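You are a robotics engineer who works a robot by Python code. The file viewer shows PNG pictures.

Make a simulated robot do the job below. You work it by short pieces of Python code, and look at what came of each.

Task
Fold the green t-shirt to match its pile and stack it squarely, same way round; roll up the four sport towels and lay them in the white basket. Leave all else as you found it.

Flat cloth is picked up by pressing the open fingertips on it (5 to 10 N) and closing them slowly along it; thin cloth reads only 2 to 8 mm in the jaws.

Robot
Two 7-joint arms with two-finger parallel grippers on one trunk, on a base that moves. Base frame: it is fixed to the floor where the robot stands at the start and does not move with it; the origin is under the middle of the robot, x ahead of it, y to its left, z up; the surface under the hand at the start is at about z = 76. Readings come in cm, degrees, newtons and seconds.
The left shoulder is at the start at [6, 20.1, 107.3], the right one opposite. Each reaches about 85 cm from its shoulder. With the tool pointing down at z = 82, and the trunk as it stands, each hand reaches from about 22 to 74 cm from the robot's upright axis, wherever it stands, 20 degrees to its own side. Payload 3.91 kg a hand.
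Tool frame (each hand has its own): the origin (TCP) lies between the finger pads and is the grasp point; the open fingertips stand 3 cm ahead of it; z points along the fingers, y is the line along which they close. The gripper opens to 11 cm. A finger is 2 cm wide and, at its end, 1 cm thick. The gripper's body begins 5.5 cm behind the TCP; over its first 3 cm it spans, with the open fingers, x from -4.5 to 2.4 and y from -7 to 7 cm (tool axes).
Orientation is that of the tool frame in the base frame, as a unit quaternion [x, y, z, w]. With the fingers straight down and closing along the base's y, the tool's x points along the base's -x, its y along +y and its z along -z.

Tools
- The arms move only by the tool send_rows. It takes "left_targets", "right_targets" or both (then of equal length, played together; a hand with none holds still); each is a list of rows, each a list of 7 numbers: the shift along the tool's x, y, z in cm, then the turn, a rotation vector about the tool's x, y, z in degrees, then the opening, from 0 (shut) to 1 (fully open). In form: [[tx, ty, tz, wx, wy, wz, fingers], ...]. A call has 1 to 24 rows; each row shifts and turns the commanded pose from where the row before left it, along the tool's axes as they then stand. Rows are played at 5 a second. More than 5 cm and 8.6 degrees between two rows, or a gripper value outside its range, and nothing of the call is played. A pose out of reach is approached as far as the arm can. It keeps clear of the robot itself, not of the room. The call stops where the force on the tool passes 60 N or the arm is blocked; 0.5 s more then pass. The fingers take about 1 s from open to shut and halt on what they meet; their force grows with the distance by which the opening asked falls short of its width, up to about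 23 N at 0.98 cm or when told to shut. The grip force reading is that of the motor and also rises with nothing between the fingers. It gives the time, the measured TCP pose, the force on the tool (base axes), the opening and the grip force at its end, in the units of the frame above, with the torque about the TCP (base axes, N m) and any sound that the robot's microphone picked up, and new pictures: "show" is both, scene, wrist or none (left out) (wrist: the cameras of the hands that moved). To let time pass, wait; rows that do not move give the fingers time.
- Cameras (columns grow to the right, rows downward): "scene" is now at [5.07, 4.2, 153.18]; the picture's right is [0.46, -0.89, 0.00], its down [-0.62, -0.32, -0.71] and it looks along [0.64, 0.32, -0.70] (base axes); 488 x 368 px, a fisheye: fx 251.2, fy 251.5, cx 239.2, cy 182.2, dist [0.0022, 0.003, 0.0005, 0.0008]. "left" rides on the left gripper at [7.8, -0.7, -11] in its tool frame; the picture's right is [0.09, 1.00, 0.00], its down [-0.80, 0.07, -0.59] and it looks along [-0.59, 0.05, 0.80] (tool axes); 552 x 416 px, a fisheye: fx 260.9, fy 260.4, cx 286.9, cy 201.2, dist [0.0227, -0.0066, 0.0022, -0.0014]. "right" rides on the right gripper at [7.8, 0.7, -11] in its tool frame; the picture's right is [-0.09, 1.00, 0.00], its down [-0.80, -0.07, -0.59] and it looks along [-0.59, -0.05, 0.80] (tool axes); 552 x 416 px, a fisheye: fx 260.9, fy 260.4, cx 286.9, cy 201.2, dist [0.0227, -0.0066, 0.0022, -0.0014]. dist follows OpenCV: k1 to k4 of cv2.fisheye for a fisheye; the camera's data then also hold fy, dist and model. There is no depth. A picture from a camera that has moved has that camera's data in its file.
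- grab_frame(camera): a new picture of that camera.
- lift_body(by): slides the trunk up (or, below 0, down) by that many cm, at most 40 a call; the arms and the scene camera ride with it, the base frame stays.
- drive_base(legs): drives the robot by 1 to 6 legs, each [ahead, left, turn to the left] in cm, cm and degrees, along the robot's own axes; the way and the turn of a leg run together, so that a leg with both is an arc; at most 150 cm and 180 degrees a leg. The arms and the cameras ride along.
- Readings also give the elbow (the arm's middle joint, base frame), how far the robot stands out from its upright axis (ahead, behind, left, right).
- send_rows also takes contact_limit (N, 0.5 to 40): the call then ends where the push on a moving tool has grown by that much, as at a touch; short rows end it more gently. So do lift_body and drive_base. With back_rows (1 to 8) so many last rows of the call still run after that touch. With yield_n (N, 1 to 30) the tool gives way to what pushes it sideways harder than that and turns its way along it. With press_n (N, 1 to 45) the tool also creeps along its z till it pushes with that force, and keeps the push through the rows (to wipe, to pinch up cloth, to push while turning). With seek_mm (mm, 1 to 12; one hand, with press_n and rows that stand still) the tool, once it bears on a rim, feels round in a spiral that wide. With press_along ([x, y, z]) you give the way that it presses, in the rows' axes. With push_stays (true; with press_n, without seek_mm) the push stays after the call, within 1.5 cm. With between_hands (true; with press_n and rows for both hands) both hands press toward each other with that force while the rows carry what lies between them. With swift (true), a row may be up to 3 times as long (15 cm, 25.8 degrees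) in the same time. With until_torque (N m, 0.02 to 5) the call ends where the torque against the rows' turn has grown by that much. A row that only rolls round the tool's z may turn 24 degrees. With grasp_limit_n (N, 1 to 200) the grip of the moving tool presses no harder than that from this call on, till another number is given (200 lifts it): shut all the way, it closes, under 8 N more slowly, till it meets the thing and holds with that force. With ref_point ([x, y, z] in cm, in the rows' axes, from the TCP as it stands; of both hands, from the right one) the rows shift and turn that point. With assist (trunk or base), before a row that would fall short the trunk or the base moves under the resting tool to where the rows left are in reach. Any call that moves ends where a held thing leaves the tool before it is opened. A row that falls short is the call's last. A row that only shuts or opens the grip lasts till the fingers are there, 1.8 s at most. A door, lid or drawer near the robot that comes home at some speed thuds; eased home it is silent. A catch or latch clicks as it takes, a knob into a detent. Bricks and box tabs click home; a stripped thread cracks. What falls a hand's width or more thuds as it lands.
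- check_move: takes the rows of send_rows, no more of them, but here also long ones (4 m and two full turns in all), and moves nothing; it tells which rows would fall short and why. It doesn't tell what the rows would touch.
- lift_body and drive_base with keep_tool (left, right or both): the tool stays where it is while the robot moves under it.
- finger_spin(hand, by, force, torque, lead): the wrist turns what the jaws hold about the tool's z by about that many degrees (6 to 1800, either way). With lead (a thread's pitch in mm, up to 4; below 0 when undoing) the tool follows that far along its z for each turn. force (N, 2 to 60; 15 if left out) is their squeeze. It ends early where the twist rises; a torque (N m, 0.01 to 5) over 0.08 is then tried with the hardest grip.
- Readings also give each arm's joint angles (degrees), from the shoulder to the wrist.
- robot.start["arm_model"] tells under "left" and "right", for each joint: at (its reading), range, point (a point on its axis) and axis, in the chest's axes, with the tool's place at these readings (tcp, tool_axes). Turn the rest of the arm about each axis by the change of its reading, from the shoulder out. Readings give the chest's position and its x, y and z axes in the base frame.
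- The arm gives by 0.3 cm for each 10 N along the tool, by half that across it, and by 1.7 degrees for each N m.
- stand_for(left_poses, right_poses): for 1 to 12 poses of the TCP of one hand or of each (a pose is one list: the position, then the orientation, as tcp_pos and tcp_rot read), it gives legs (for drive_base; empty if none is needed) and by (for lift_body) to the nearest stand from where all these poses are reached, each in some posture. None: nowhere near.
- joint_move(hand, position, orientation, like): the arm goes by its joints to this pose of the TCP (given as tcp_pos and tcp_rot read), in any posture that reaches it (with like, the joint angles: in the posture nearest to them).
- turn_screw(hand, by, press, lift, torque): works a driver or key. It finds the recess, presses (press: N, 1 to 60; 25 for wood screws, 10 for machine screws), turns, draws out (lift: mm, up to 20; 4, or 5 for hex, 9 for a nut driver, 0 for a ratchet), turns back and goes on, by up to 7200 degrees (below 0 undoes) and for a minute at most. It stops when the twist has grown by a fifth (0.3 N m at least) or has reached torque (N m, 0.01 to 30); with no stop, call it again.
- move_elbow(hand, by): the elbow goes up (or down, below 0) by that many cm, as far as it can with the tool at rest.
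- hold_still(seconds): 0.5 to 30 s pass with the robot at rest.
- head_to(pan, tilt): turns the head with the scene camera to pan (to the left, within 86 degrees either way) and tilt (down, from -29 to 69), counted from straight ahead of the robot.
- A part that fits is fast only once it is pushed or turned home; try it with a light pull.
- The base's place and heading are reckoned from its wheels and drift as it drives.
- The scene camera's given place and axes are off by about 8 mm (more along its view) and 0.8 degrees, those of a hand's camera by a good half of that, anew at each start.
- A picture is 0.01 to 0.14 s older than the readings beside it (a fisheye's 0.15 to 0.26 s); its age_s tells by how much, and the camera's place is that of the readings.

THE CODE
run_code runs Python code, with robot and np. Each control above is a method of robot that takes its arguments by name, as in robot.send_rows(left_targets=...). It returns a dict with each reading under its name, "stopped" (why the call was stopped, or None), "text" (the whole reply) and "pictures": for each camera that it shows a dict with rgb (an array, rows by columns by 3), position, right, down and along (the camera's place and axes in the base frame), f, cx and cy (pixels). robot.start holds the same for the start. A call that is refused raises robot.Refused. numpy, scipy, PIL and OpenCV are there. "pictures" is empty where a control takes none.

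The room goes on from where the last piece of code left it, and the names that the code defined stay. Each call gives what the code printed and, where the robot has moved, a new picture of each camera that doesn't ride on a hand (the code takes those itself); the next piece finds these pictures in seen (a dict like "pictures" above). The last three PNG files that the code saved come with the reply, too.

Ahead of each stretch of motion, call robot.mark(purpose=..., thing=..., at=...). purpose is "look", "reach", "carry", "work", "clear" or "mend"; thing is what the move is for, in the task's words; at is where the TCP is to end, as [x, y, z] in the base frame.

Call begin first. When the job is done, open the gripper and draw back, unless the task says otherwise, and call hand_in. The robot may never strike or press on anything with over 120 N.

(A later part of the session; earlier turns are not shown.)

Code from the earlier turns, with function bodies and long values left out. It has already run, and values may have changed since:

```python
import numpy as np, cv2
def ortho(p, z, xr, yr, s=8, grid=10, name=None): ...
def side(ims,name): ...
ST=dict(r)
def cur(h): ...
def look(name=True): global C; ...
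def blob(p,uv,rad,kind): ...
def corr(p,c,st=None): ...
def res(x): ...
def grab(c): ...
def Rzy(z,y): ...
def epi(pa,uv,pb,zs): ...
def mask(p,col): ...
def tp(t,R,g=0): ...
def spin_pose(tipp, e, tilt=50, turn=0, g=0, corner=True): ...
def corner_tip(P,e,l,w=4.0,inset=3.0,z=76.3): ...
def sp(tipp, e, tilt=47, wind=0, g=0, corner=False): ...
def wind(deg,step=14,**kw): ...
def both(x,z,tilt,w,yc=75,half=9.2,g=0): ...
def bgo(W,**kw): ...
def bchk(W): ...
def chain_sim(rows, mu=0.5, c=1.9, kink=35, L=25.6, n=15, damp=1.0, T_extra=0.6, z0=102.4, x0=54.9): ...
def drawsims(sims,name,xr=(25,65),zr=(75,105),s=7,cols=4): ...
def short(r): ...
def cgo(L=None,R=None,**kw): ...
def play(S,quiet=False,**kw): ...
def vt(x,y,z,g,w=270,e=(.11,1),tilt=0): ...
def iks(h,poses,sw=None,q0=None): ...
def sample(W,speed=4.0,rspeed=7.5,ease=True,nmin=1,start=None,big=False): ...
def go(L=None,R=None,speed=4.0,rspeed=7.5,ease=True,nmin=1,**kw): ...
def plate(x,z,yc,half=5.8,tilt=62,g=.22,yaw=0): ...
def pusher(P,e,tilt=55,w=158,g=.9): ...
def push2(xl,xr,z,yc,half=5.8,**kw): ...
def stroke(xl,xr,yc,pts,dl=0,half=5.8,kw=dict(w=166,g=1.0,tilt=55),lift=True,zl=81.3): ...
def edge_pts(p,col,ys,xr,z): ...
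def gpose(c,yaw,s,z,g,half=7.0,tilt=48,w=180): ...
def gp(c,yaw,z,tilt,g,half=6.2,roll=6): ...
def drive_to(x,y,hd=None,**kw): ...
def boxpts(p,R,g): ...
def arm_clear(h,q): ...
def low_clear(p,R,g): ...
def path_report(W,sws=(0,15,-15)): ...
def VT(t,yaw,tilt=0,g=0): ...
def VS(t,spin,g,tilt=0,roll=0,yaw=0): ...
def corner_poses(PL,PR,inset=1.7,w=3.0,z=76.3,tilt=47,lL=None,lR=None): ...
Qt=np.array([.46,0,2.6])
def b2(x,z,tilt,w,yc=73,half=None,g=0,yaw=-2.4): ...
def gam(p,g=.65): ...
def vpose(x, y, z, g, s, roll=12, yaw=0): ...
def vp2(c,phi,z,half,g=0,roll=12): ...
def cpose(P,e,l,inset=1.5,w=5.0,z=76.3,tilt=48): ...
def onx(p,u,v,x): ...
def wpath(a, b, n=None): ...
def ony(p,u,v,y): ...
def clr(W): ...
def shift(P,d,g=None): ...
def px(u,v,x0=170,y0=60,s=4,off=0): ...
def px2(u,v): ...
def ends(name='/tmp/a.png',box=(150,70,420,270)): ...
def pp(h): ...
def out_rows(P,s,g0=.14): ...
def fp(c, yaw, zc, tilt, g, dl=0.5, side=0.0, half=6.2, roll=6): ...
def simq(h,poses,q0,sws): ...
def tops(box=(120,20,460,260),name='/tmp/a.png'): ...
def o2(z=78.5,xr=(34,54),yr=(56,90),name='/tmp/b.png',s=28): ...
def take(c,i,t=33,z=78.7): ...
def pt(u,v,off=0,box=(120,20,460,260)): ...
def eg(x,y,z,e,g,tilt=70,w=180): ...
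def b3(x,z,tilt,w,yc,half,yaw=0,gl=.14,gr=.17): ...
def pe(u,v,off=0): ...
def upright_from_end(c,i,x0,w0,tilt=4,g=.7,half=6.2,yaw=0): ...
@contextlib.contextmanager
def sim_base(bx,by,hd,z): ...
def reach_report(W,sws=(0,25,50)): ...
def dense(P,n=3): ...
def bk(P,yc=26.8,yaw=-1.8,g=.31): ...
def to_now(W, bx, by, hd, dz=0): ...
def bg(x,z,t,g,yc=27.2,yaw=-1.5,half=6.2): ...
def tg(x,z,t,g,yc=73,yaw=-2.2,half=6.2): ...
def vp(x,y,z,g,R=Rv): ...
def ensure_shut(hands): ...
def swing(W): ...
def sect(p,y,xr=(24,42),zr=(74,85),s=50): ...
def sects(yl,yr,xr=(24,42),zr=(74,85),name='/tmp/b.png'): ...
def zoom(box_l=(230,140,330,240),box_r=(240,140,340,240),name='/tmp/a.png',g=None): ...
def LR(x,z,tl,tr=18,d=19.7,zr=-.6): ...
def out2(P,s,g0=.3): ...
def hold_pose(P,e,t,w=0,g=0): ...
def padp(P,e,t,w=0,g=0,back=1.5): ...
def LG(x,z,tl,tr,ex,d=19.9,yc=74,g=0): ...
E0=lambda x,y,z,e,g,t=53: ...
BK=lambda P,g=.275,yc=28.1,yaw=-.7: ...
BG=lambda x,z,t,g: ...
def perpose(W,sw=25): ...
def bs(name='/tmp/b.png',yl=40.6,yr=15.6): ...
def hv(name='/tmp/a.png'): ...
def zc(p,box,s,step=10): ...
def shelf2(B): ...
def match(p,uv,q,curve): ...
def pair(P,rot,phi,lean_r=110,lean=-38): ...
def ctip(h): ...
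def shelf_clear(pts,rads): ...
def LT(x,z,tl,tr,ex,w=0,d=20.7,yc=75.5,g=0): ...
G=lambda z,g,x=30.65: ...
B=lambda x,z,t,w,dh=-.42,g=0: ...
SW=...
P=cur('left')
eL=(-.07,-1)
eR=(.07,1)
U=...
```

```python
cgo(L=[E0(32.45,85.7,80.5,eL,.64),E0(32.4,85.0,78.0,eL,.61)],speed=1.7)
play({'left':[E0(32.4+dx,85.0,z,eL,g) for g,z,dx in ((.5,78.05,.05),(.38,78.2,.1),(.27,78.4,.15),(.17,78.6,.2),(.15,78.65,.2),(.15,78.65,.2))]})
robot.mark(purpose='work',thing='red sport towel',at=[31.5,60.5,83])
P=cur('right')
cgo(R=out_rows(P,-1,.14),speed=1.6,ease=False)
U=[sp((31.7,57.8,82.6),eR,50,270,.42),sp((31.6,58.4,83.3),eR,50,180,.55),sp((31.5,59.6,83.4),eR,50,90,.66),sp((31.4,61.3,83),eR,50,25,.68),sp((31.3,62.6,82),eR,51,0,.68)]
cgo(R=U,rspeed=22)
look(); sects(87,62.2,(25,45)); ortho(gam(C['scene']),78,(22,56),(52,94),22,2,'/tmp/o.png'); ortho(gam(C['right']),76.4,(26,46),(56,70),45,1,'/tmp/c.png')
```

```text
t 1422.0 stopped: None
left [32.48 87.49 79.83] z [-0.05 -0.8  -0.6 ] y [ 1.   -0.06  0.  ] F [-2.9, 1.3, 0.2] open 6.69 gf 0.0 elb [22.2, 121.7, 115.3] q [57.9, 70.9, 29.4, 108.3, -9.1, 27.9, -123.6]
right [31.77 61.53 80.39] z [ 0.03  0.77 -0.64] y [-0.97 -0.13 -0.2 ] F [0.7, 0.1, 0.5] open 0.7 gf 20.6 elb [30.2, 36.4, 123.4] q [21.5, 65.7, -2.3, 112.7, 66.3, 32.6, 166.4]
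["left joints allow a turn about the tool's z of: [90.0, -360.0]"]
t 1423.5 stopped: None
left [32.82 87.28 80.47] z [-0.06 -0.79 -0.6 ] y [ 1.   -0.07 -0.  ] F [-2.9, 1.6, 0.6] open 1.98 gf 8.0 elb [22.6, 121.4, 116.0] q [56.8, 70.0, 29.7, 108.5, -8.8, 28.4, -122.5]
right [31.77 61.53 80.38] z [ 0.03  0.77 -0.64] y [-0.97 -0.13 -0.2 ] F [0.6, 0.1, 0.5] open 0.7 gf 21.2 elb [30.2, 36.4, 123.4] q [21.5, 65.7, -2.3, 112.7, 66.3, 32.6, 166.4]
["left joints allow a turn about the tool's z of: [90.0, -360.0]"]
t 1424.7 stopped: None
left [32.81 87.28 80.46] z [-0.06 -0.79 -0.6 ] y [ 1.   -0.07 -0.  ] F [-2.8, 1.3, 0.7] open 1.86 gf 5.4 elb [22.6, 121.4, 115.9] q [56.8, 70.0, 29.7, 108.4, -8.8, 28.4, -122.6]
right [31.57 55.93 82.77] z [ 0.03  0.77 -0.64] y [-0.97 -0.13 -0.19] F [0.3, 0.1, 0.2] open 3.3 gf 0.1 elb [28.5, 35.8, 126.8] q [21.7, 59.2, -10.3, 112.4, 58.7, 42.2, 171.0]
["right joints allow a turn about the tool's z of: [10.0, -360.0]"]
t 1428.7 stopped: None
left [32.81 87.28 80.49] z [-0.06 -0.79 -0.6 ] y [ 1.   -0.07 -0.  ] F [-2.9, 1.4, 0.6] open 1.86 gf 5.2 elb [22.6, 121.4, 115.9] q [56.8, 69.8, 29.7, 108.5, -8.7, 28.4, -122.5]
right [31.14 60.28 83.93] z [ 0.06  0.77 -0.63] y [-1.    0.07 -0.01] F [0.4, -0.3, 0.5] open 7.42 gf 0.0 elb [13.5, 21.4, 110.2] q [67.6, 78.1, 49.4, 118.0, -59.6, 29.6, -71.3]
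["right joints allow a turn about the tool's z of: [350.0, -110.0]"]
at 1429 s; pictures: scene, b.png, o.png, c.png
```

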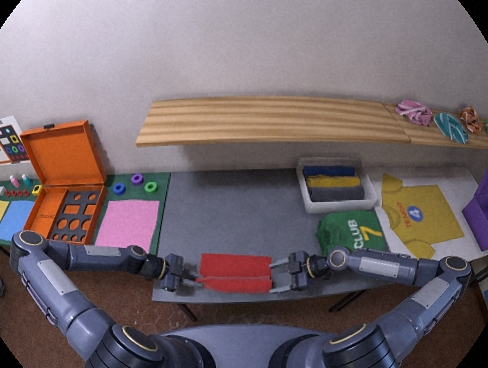

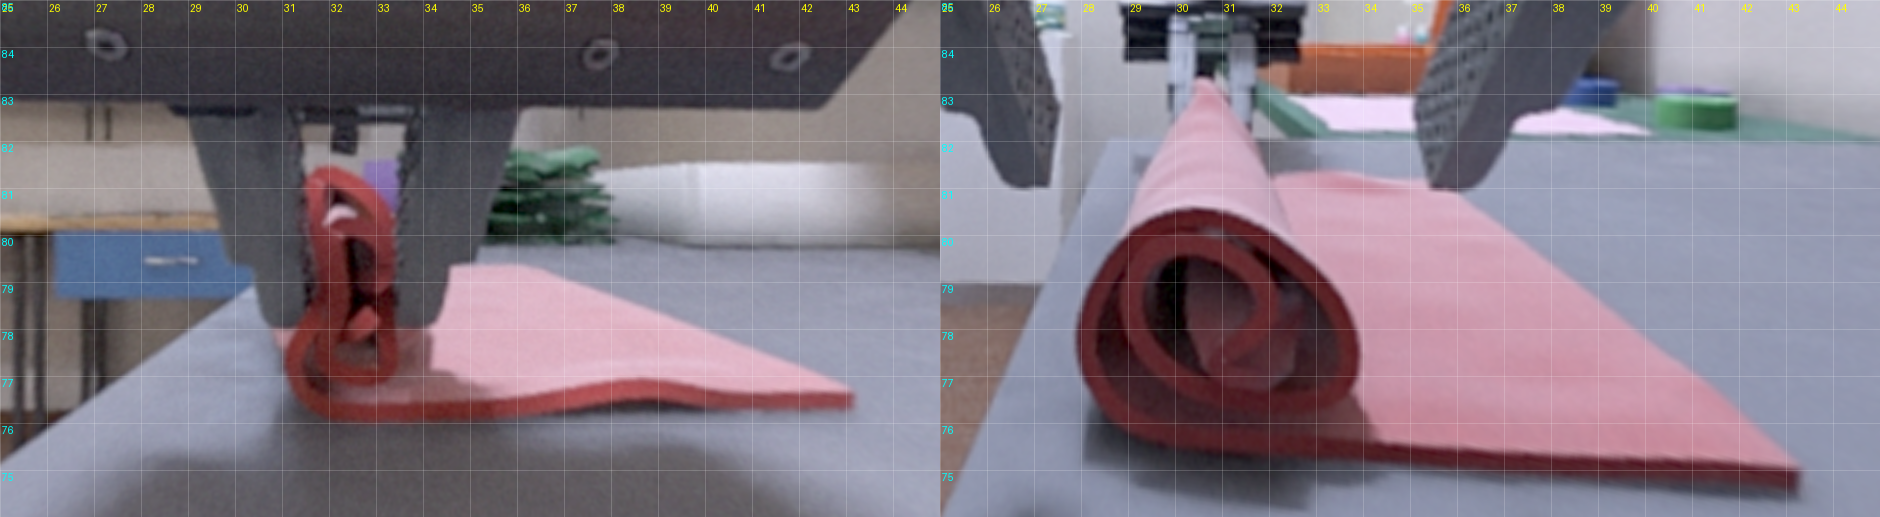

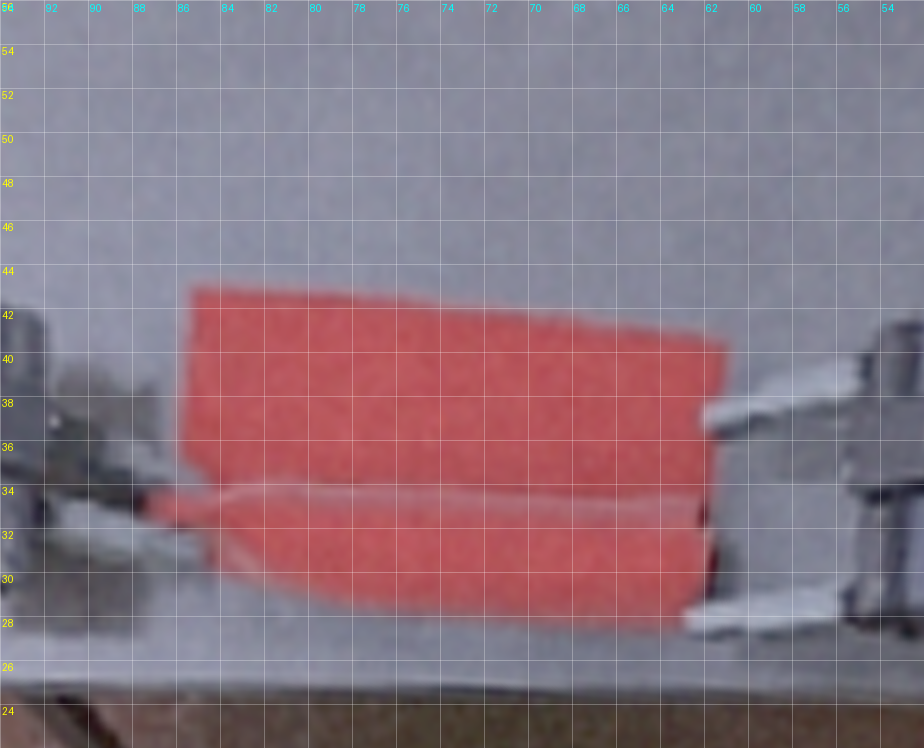

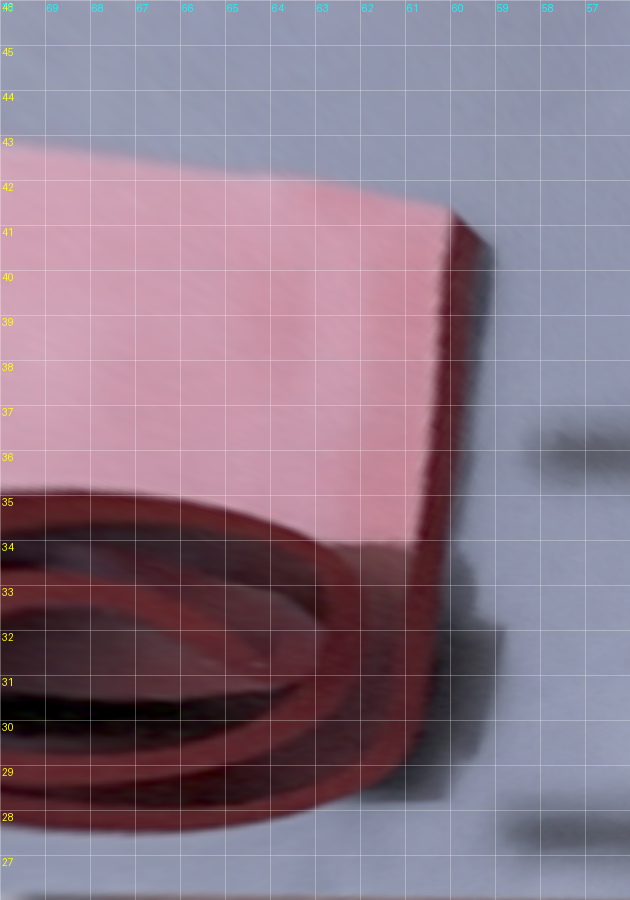

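```python
cgo(R=[E0(31.05,63.1,80.6,eR,.66),E0(30.9,63.75,78.0,eR,.65)],speed=1.7)
play({'right':[E0(30.9+dx,63.75,z,eR,g) for g,z,dx in ((.53,78.05,.03),(.4,78.2,.06),(.28,78.4,.1),(.17,78.6,.1),(.15,78.65,.1),(.15,78.65,.1))]})
q=[cur(h)[0]+cur(h)[1].apply(Qt) for h in ('left','right')]; print(q)
cx=(q[0][0]+q[1][0])/2; yc=(q[0][1]+q[1][1])/2; half=np.linalg.norm(q[0]-q[1])/2; print(cx,yc,half)
robot.mark(purpose='work',thing='red sport towel',at=[42,86.5,81])
RW=lambda w,z,t,hf,g: b3(cx+.0435*w,z,t,w,yc-.0035*w,hf,-4.6,g,g)
W=[RW(40,79.2,55,half,.14),RW(80,79.6,56,half-.1,.135),RW(120,79.9,57,half-.2,.13)]
clr(W); bgo(W,rspeed=8)
look(); tops((100,20,460,290)); ortho(gam(C['scene']),78,(22,56),(52,94),22,2,'/tmp/o.png')
```

```text
t 1430.1 stopped: None
left [32.81 87.28 80.48] z [-0.06 -0.79 -0.6 ] y [ 1.   -0.07 -0.  ] F [-2.8, 1.4, 0.5] open 1.86 gf 5.3 elb [22.6, 121.4, 115.9] q [56.8, 69.8, 29.7, 108.5, -8.7, 28.4, -122.5]
right [30.71 61.4  79.72] z [ 0.06  0.8  -0.6 ] y [-1.    0.07  0.  ] F [0.3, -0.1, 0.4] open 7.14 gf 0.1 elb [13.2, 22.1, 105.7] q [68.8, 85.7, 45.7, 113.2, -60.6, 28.6, -76.6]
["right joints allow a turn about the tool's z of: [360.0, -100.0]"]
t 1431.8 stopped: None
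left [32.81 87.28 80.48] z [-0.06 -0.79 -0.6 ] y [ 1.   -0.07 -0.  ] F [-3.0, 1.3, 0.6] open 1.86 gf 4.9 elb [22.6, 121.4, 115.9] q [56.8, 69.8, 29.7, 108.5, -8.7, 28.4, -122.5]
right [30.86 61.33 80.53] z [ 0.06  0.8  -0.6 ] y [-1.    0.07  0.  ] F [0.8, 0.4, 1.7] open 1.82 gf 5.5 elb [13.2, 22.0, 106.3] q [68.6, 84.8, 46.6, 113.9, -59.9, 29.0, -76.0]
["right joints allow a turn about the tool's z of: [360.0, -100.0]"]
[array([32.68, 85.49, 78.54]), array([30.98, 63.14, 78.61])]
31.82975992350532 74.3143125234791 11.210782751174692
[78.3, 78.3] [30.9, 32.6]
[78.1, 78.1] [27.5, 29.2]
[77.1, 77.1] [26.2, 27.7]
t 1435.7 stopped: None
left [38.55 87.15 81.14] z [-0.06 -0.84 -0.54] y [-0.46  0.51 -0.73] F [-3.4, 0.6, -0.2] open 1.57 gf 2.1 elb [30.4, 113.31, 120.8] q [34.6, 66.6, 7.5, 96.6, 35.1, 44.3, -33.3]
right [36.43 60.63 81.11] z [ 0.07  0.83 -0.55] y [0.53 0.43 0.73] F [0.4, 1.1, 0.3] open 1.57 gf 2.0 elb [20.5, 24.6, 112.6] q [53.8, 76.4, 35.7, 103.5, -10.3, 26.6, 4.6]
["left joints allow a turn about the tool's z of: [210.0, -220.0]", "right joints allow a turn about the tool's z of: [230.0, -220.0]"]
at 1436 s; pictures: scene, a.png, o.png
```

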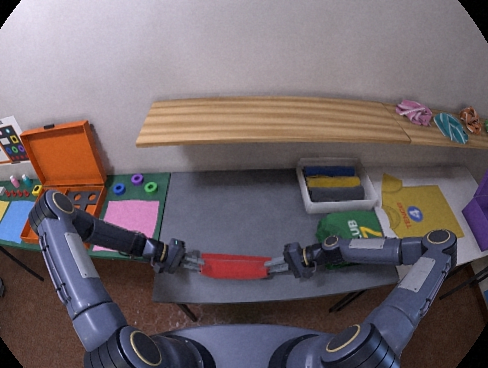

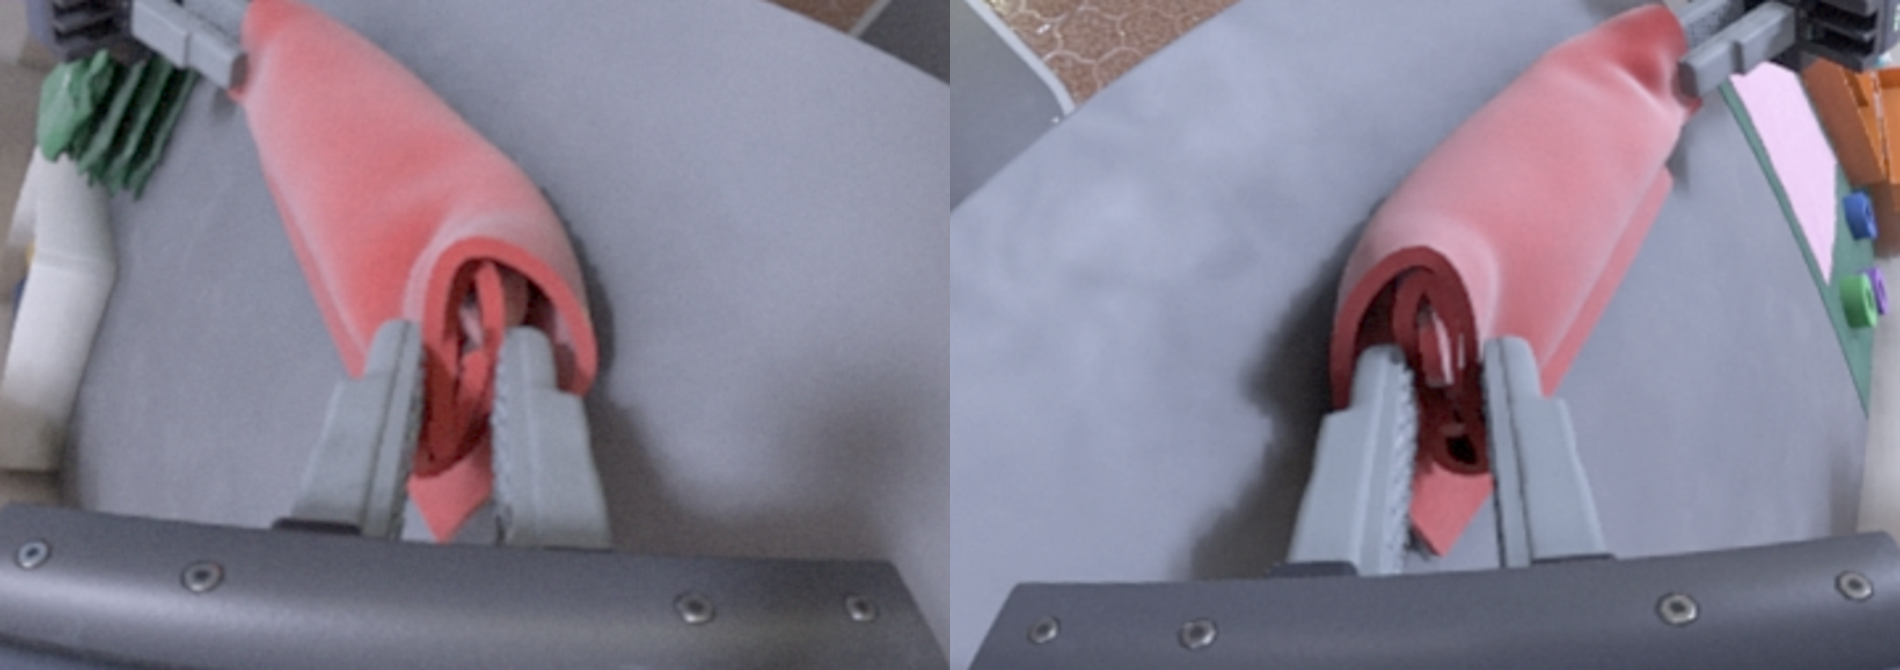

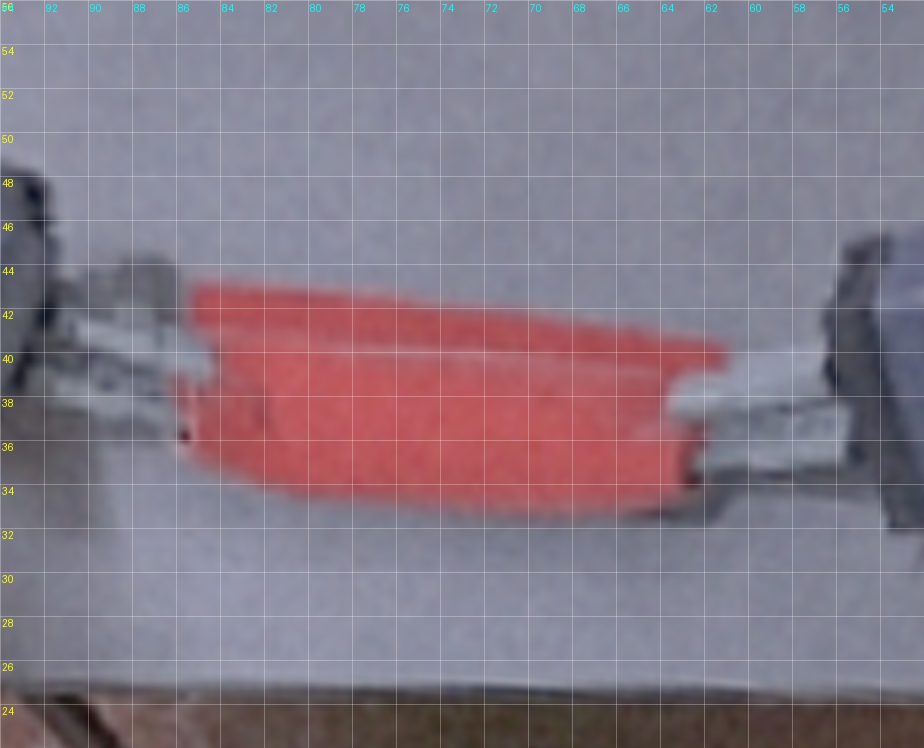

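```python
W=[RW(152,80.0,57,half-.3,.12),RW(185,80.0,57,half-.35,.12),RW(217,79.8,56,half-.35,.12),RW(248,79.5,55,half-.3,.12)]
clr(W); print([low_clear(*w[1]) for w in W])
bgo(W,rspeed=8)
look(); tops((100,20,460,290)); ortho(gam(C['scene']),78,(26,56),(52,94),22,2,'/tmp/o.png'); sects(86,61.2,(33,53))
```

```text
[78.0, 78.0] [25.8, 27.4]
[79.8, 79.8] [21.1, 23.2]
[77.6, 77.6] [19.8, 21.3]
[77.3, 77.3] [19.4, 20.7]
[(99, 99, np.float64(45.5)), (99, 99, np.float64(45.6)), (99, 99, np.float64(48.0)), (99, 99, np.float64(51.1))]
t 1440.6 stopped: None
left [43.2  86.59 80.8 ] z [-0.07 -0.81 -0.58] y [-0.42 -0.5   0.76] F [-3.1, 1.5, 0.0] open 1.47 gf 2.5 elb [35.5, 102.2, 122.6] q [12.4, 70.3, -17.7, 87.8, 59.4, 59.8, 86.8]
right [41.13 60.36 80.85] z [ 0.07  0.81 -0.58] y [ 0.33 -0.56 -0.76] F [0.3, 0.0, 0.5] open 1.44 gf 2.3 elb [28.9, 33.1, 120.1] q [29.6, 69.3, 10.9, 94.8, 39.0, 36.5, 99.4]
["left joints allow a turn about the tool's z of: [340.0, -90.0]", "right joints allow a turn about the tool's z of: [90.0, -350.0]"]
at 1441 s; pictures: scene, a.png, o.png, b.png
```

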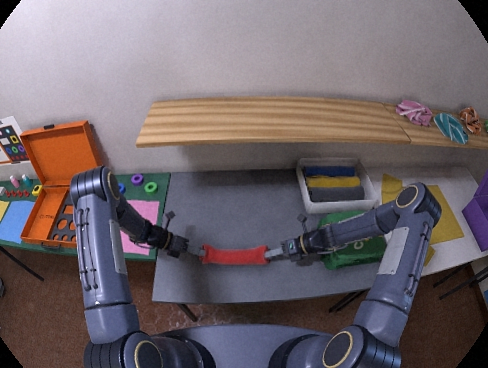

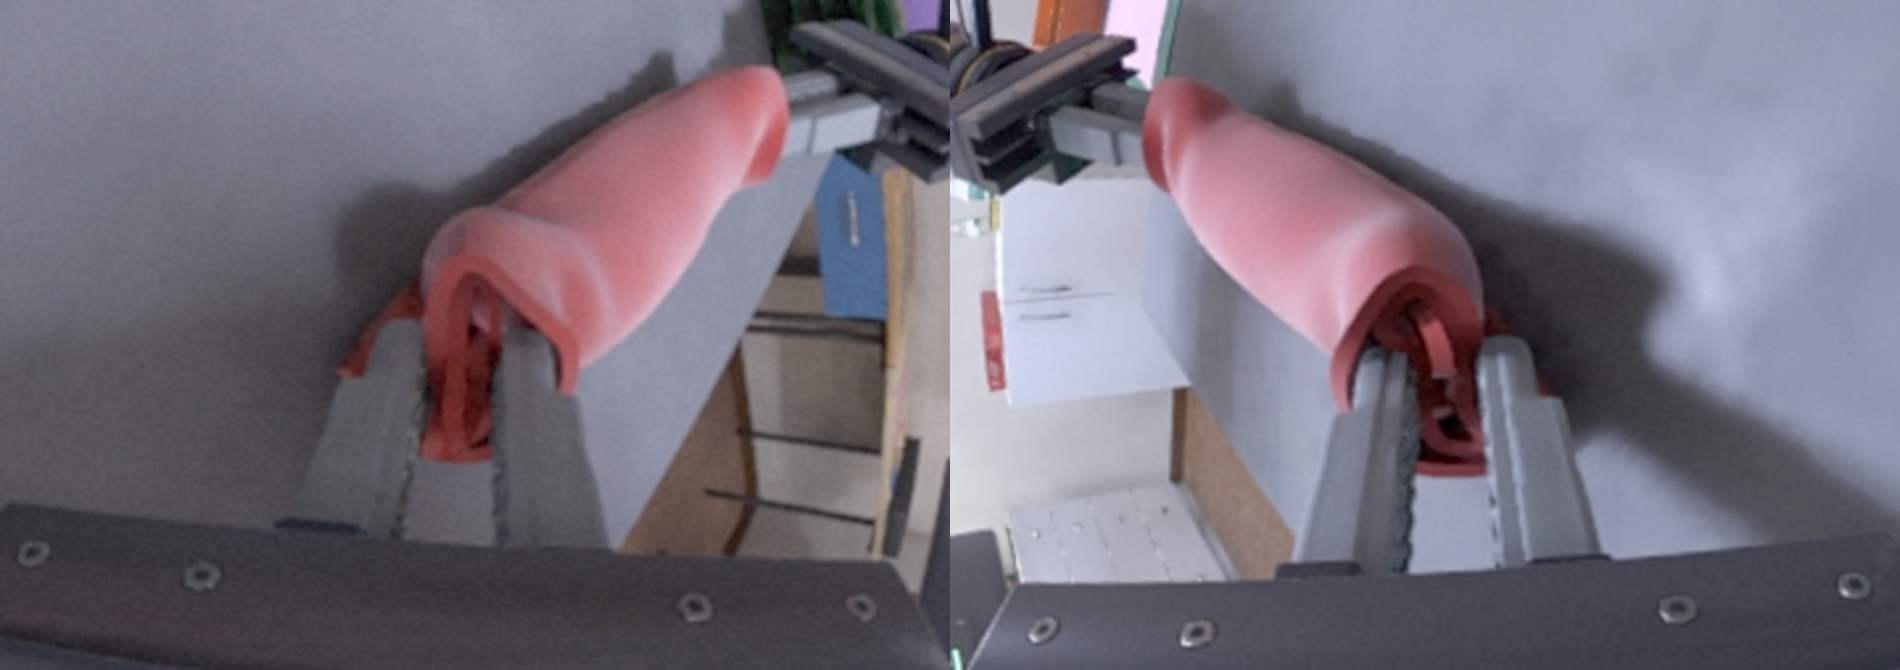

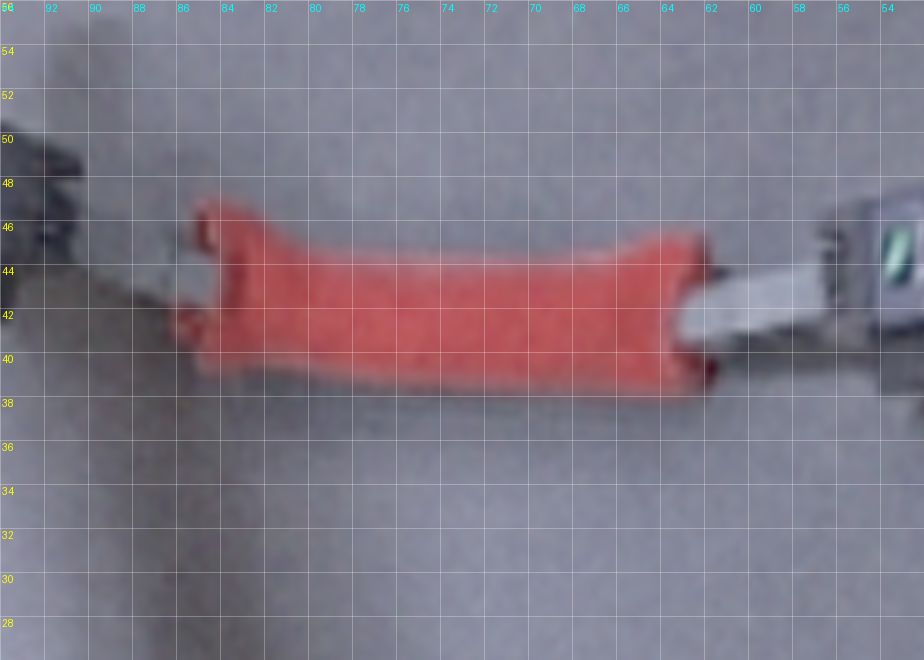

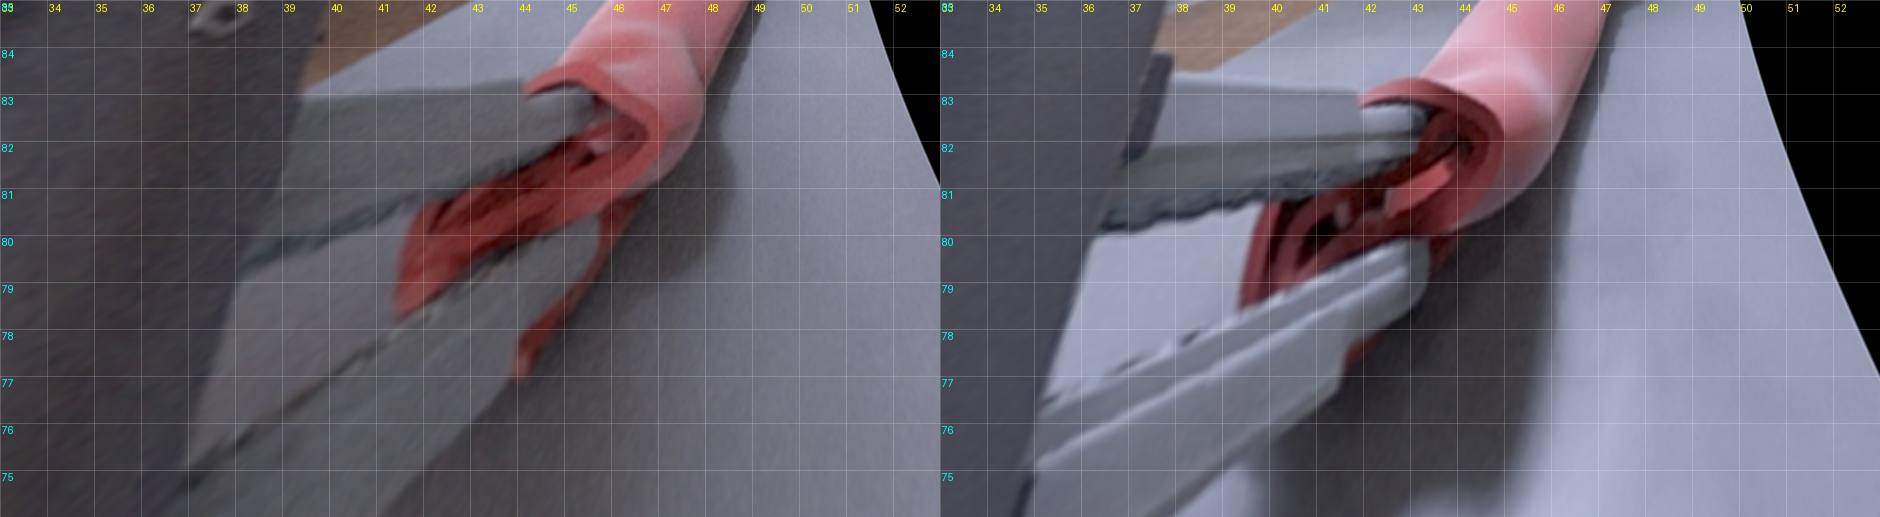

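```python
robot.mark(purpose='reach',thing='red sport towel',at=[42.8,80,86])
P=cur('left'); cgo(L=out2(P,1,.28),speed=1.6,ease=False)
c=np.array([42.2,73.5])
cgo(L=upright_from_end(c,0,43.0,248,g=.72,yaw=-4),rspeed=20)
look(); ortho(gam(C['left']),78.7,(32,52),(64,92),35,2,'/tmp/b.png'); ortho(gam(C['scene']),78.7,(30,54),(54,92),24,2,'/tmp/o.png'); sects(86,61.2,(33,53),(74,85),'/tmp/c.png')
```

```text
t 1442.0 stopped: stopped in row 5 (right hand): the held thing left the tool; the commanded pose is now the measured one
left [43.23 92.47 83.24] z [-0.06 -0.82 -0.57] y [-0.41 -0.5   0.76] F [-3.1, 1.3, -0.1] open 4.22 gf 0.1 elb [34.1, 104.7, 124.3] q [16.1, 65.9, -21.1, 86.3, 54.5, 66.5, 88.1]
right [41.1  60.42 80.84] z [ 0.06  0.81 -0.58] y [ 0.33 -0.56 -0.76] F [0.1, 0.0, 0.6] open 0.8 gf 22.8 elb [29.0, 33.1, 120.1] q [29.5, 69.4, 10.8, 94.8, 39.1, 36.5, 99.6]
["left joints allow a turn about the tool's z of: [330.0, -90.0]", 'stopped in row 5 (right hand): the held thing left the tool; the commanded pose is now the measured one']
t 1445.9 stopped: None
left [42.06 80.02 86.88] z [ 0.06 -0.11 -0.99] y [ 0.99 -0.08  0.07] F [0.0, 0.3, 0.1] open 7.9 gf 0.0 elb [30.4, 91.6, 135.3] q [-16.2, 54.5, -8.1, 106.7, -23.7, 19.7, -58.8]
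right [41.09 60.37 80.86] z [ 0.06  0.82 -0.57] y [ 0.33 -0.56 -0.76] F [0.5, 0.0, 0.2] open 1.22 gf 2.2 elb [29.0, 33.2, 120.2] q [29.4, 69.2, 10.8, 94.8, 39.1, 36.6, 99.8]
["left joints allow a turn about the tool's z of: [150.0, -310.0]"]
at 1446 s; pictures: scene, b.png, o.png, c.png
```

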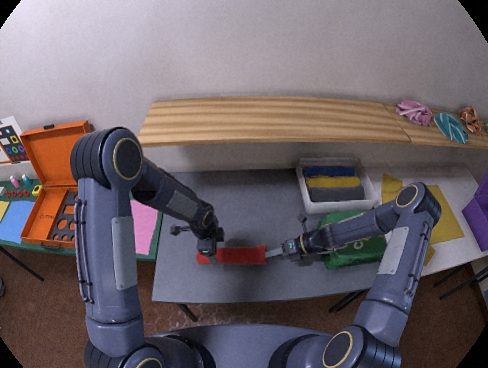

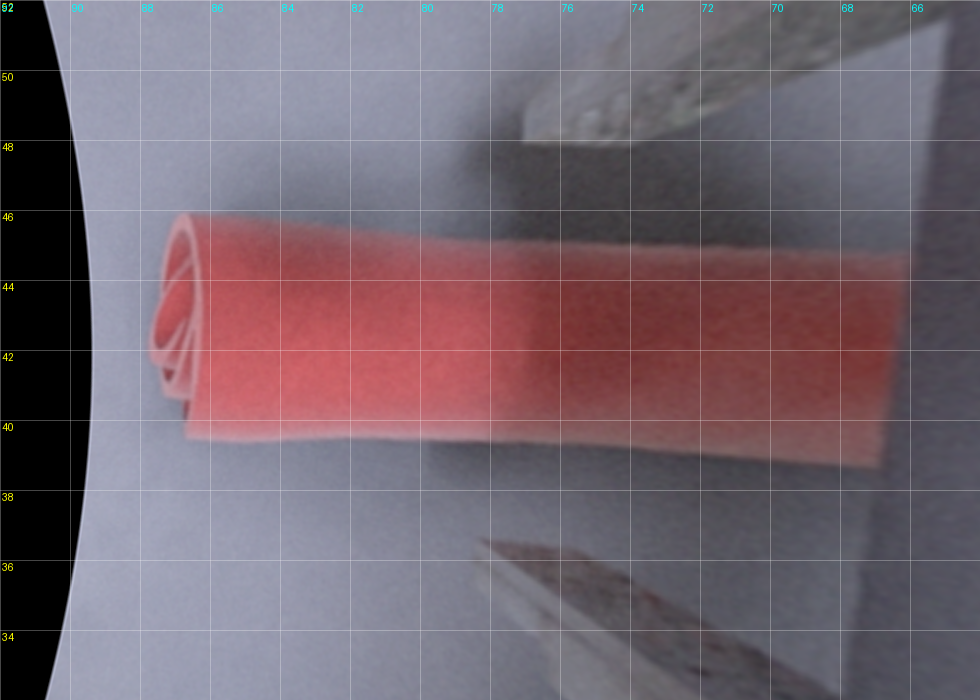

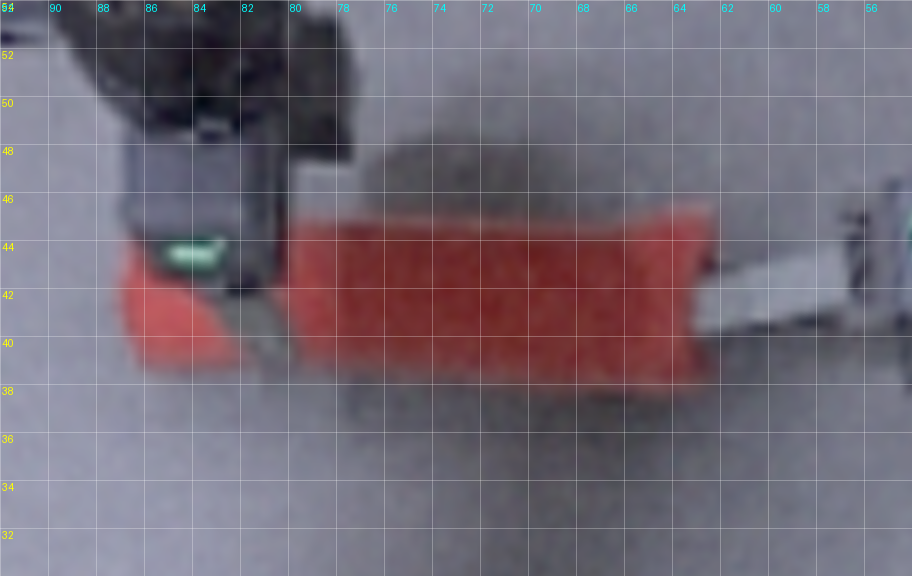

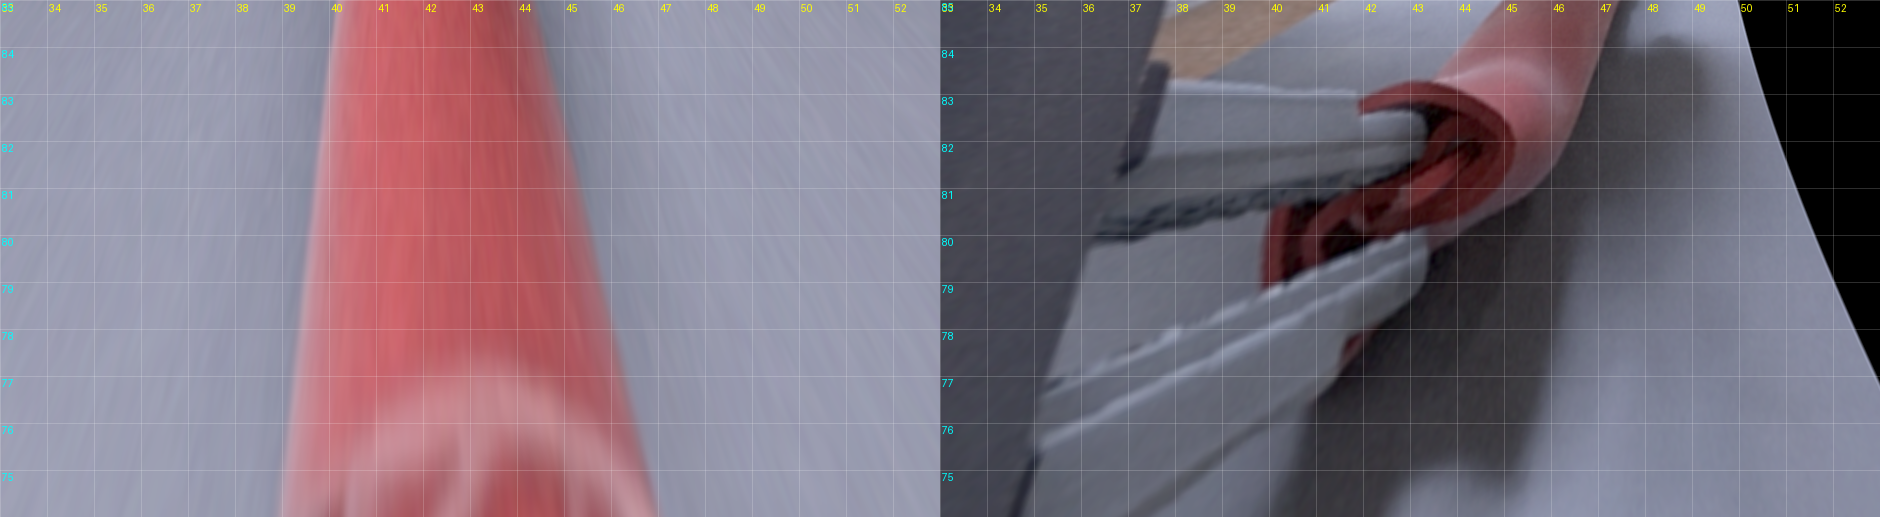

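```python
c=np.array([42.05,74.2]); yw=-3
cgo(L=[fp(c,yw,78.7,4,.68,dl=-2.5)[0],fp(c,yw,78.7,4,.64,dl=1.6)[0]],speed=2.5)
play({'left':[fp(c,yw,78.7,4,g,dl=1.6)[0] for g in (.53,.43,.34,.27,.27)]})
robot.mark(purpose='reach',thing='red sport towel',at=[41.5,67.5,86])
P=cur('right'); cgo(R=out2(P,-1,.28),speed=1.6,ease=False)
U=upright_from_end(c,1,41.2,248,g=.72,yaw=yw); print([low_clear(*u) for u in U])
cgo(R=U,rspeed=20)
look(); ends('/tmp/a.png',(100,20,460,290)); o2(78.7,(32,52),(56,90))
```

```text
t 1447.1 stopped: None
left [42.33 80.69 80.02] z [ 0.06 -0.11 -0.99] y [ 1.   -0.05  0.07] F [-0.1, 0.2, -0.1] open 7.1 gf 0.0 elb [33.6, 89.8, 130.1] q [-14.0, 65.3, -10.7, 102.9, -24.9, 11.5, -57.4]
right [41.09 60.37 80.86] z [ 0.06  0.82 -0.57] y [ 0.33 -0.56 -0.76] F [0.3, 0.2, 0.4] open 1.22 gf 1.7 elb [29.0, 33.1, 120.2] q [29.4, 69.2, 10.8, 94.9, 39.1, 36.5, 99.7]
["left joints allow a turn about the tool's z of: [150.0, -310.0]"]
t 1449.0 stopped: None
left [42.26 80.66 80.19] z [ 0.06 -0.11 -0.99] y [ 1.   -0.05  0.07] F [-0.3, -0.6, 1.5] open 3.07 gf 2.2 elb [33.6, 89.9, 130.2] q [-14.1, 65.0, -10.6, 103.0, -24.8, 11.8, -57.4]
right [41.09 60.37 80.85] z [ 0.06  0.82 -0.57] y [ 0.33 -0.56 -0.76] F [0.4, 0.4, 0.2] open 1.22 gf 2.0 elb [29.0, 33.1, 120.2] q [29.4, 69.3, 10.8, 94.8, 39.1, 36.6, 99.8]
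["left joints allow a turn about the tool's z of: [150.0, -310.0]"]
t 1450.4 stopped: None
left [42.26 80.67 80.19] z [ 0.06 -0.11 -0.99] y [ 1.   -0.05  0.07] F [-0.3, -0.3, 1.4] open 3.07 gf 1.5 elb [33.6, 89.9, 130.2] q [-14.1, 65.0, -10.6, 103.0, -24.8, 11.8, -57.4]
right [41.03 54.49 83.22] z [ 0.06  0.82 -0.57] y [ 0.32 -0.56 -0.76] F [0.2, 0.2, 0.2] open 4.19 gf 0.1 elb [26.9, 31.6, 123.0] q [32.1, 63.3, 7.0, 93.6, 36.2, 45.5, 101.1]
["right joints allow a turn about the tool's z of: [90.0, -340.0]"]
[(99, 99, np.float64(49.4)), (99, 99, np.float64(46.3)), (99, 99, np.float64(49.5)), (99, 99, np.float64(47.9))]
t 1454.6 stopped: None
left [42.27 80.72 80.18] z [ 0.06 -0.11 -0.99] y [ 1.   -0.05  0.07] F [0.0, 0.1, 1.2] open 3.07 gf 1.7 elb [33.6, 89.8, 130.2] q [-14.1, 65.2, -10.7, 102.9, -24.8, 11.6, -57.3]
right [41.07 67.87 86.81] z [ 0.08  0.1  -0.99] y [-1.    0.05 -0.08] F [0.7, 0.3, 1.1] open 7.78 gf 0.0 elb [31.3, 46.3, 130.3] q [-0.6, 60.2, 20.9, 104.8, -68.5, 35.6, -15.8]
["right joints allow a turn about the tool's z of: [290.0, -160.0]"]
at 1455 s; pictures: scene, a.png, b.png
```

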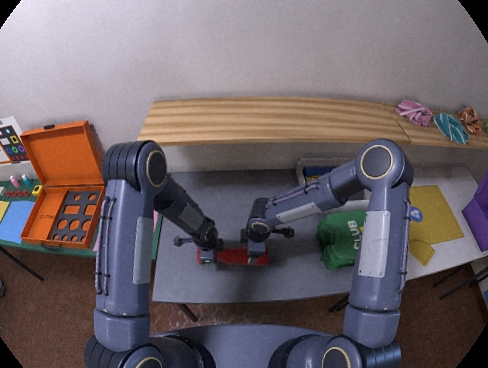

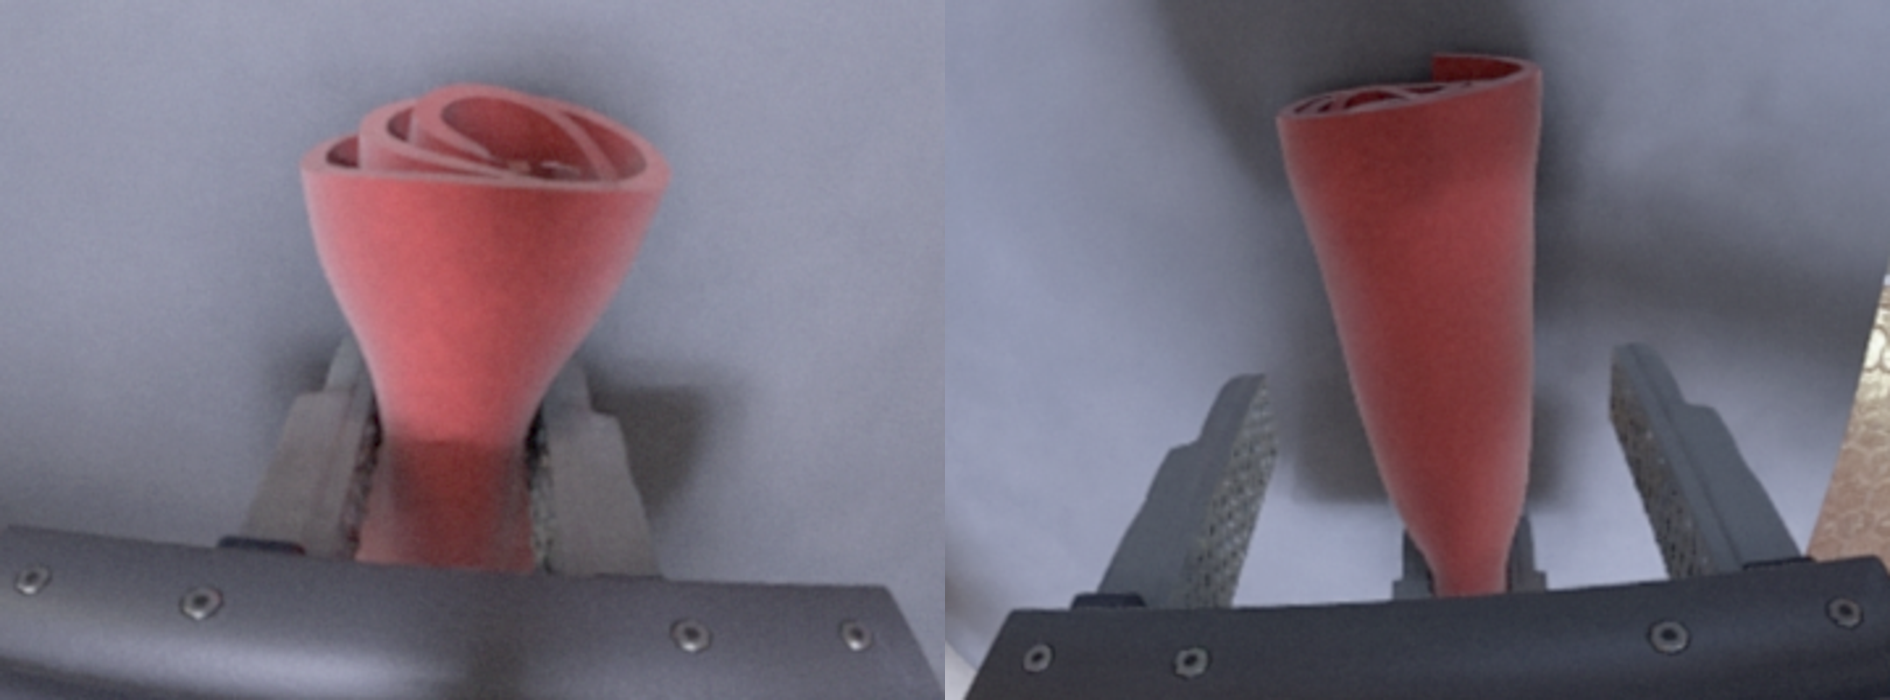

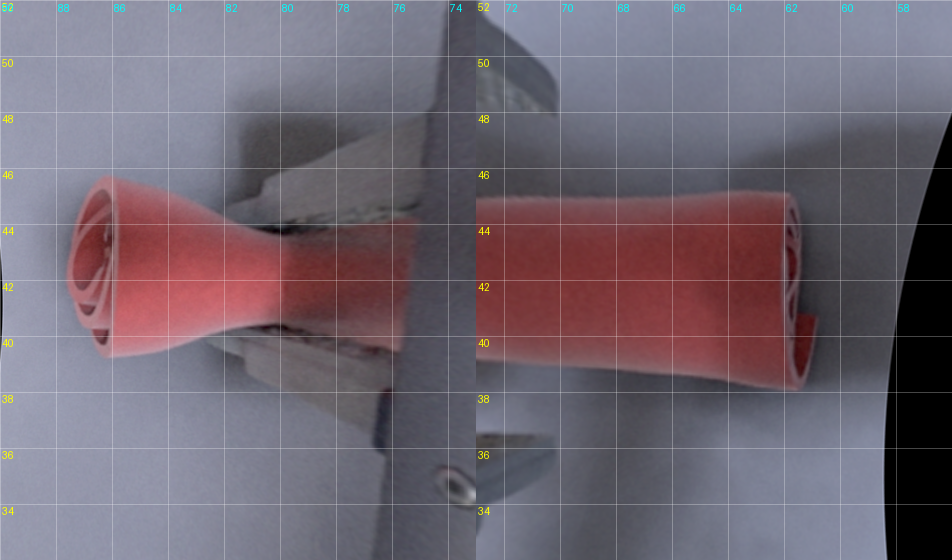

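```python
c2=np.array([42.2,74.2])
cgo(R=[fp(c2,yw,78.7,4,.68,dl=-2.5)[1],fp(c2,yw,78.7,4,.66,dl=1.6)[1]],speed=2.5)
play({'right':[fp(c2,yw,78.7,4,g,dl=1.6)[1] for g in (.55,.44,.34,.265,.265)]})
robot.mark(purpose='carry',thing='red sport towel',at=[64,28,81])
dz=95.3-ST['chest position'][2]; print(dz)
T=to_now(bk([(53.5,92,30)],28,-1,.265),3,40.6,-8,dz)
up=[(shift(cur('left'),(.6,0,4),.265),shift(cur('right'),(.6,0,4),.265)),gp((43.5,71),1,94,8,.265)]
print(bchk(up+T)['text']); perpose(T); clr(T)
bgo(up+T)
look(); ends('/tmp/a.png',(100,20,460,290))
```

```text
t 1456.1 stopped: None
left [42.27 80.72 80.18] z [ 0.06 -0.11 -0.99] y [ 1.   -0.05  0.07] F [-0.1, 0.1, 1.4] open 3.07 gf 1.7 elb [33.6, 89.8, 130.2] q [-14.1, 65.2, -10.7, 102.9, -24.8, 11.6, -57.3]
right [41.79 67.67 80.08] z [ 0.07  0.1  -0.99] y [-1.    0.05 -0.07] F [0.7, 0.3, 1.0] open 7.17 gf 0.1 elb [33.8, 48.1, 125.5] q [-0.9, 69.7, 15.2, 99.1, -73.7, 30.1, -14.1]
["right joints allow a turn about the tool's z of: [300.0, -160.0]"]
t 1458.0 stopped: None
left [42.27 80.72 80.18] z [ 0.06 -0.11 -0.99] y [ 1.   -0.05  0.07] F [0.0, -0.3, 1.3] open 3.04 gf 1.5 elb [33.6, 89.8, 130.2] q [-14.1, 65.2, -10.7, 102.9, -24.8, 11.6, -57.3]
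right [41.74 67.77 80.18] z [ 0.08  0.1  -0.99] y [-1.    0.06 -0.07] F [1.4, 1.0, 3.6] open 3.14 gf 3.8 elb [33.7, 48.3, 125.8] q [-1.4, 69.5, 14.8, 99.4, -74.2, 29.5, -12.6]
["right joints allow a turn about the tool's z of: [300.0, -160.0]"]
-19.03
every row is in reach
every row is in reach
[15.6, [36.0, 73.2, 131.3], [19.4, 96.1, 144.4], 14.4, [37.4, 55.9, 131.3], [12.7, 42.8, 144.9]]
[114.6, 114.6] [12.7, 11.4]
t 1459.4 stopped: stopped in row 5 (right hand): the held thing left the tool; the commanded pose is now the measured one
left [43.05 78.37 94.44] z [ 0.13 -0.11 -0.99] y [0.99 0.01 0.13] F [0.3, -0.1, -0.5] open 2.98 gf 0.8 elb [25.8, 91.8, 140.1] q [-23.1, 44.6, -8.9, 107.8, -22.1, 26.3, -52.2]
right [43.06 65.27 94.39] z [ 0.12  0.11 -0.99] y [-0.99 -0.   -0.13] F [0.7, 0.7, 1.2] open 2.98 gf 2.2 elb [27.4, 42.5, 134.3] q [4.4, 49.2, 27.9, 105.7, -60.1, 42.2, -29.5]
["left joints allow a turn about the tool's z of: [150.0, -300.0]", "right joints allow a turn about the tool's z of: [300.0, -150.0]", 'stopped in row 5 (right hand): the held thing left the tool; the commanded pose is now the measured one']
at 1460 s; pictures: scene, a.png
```

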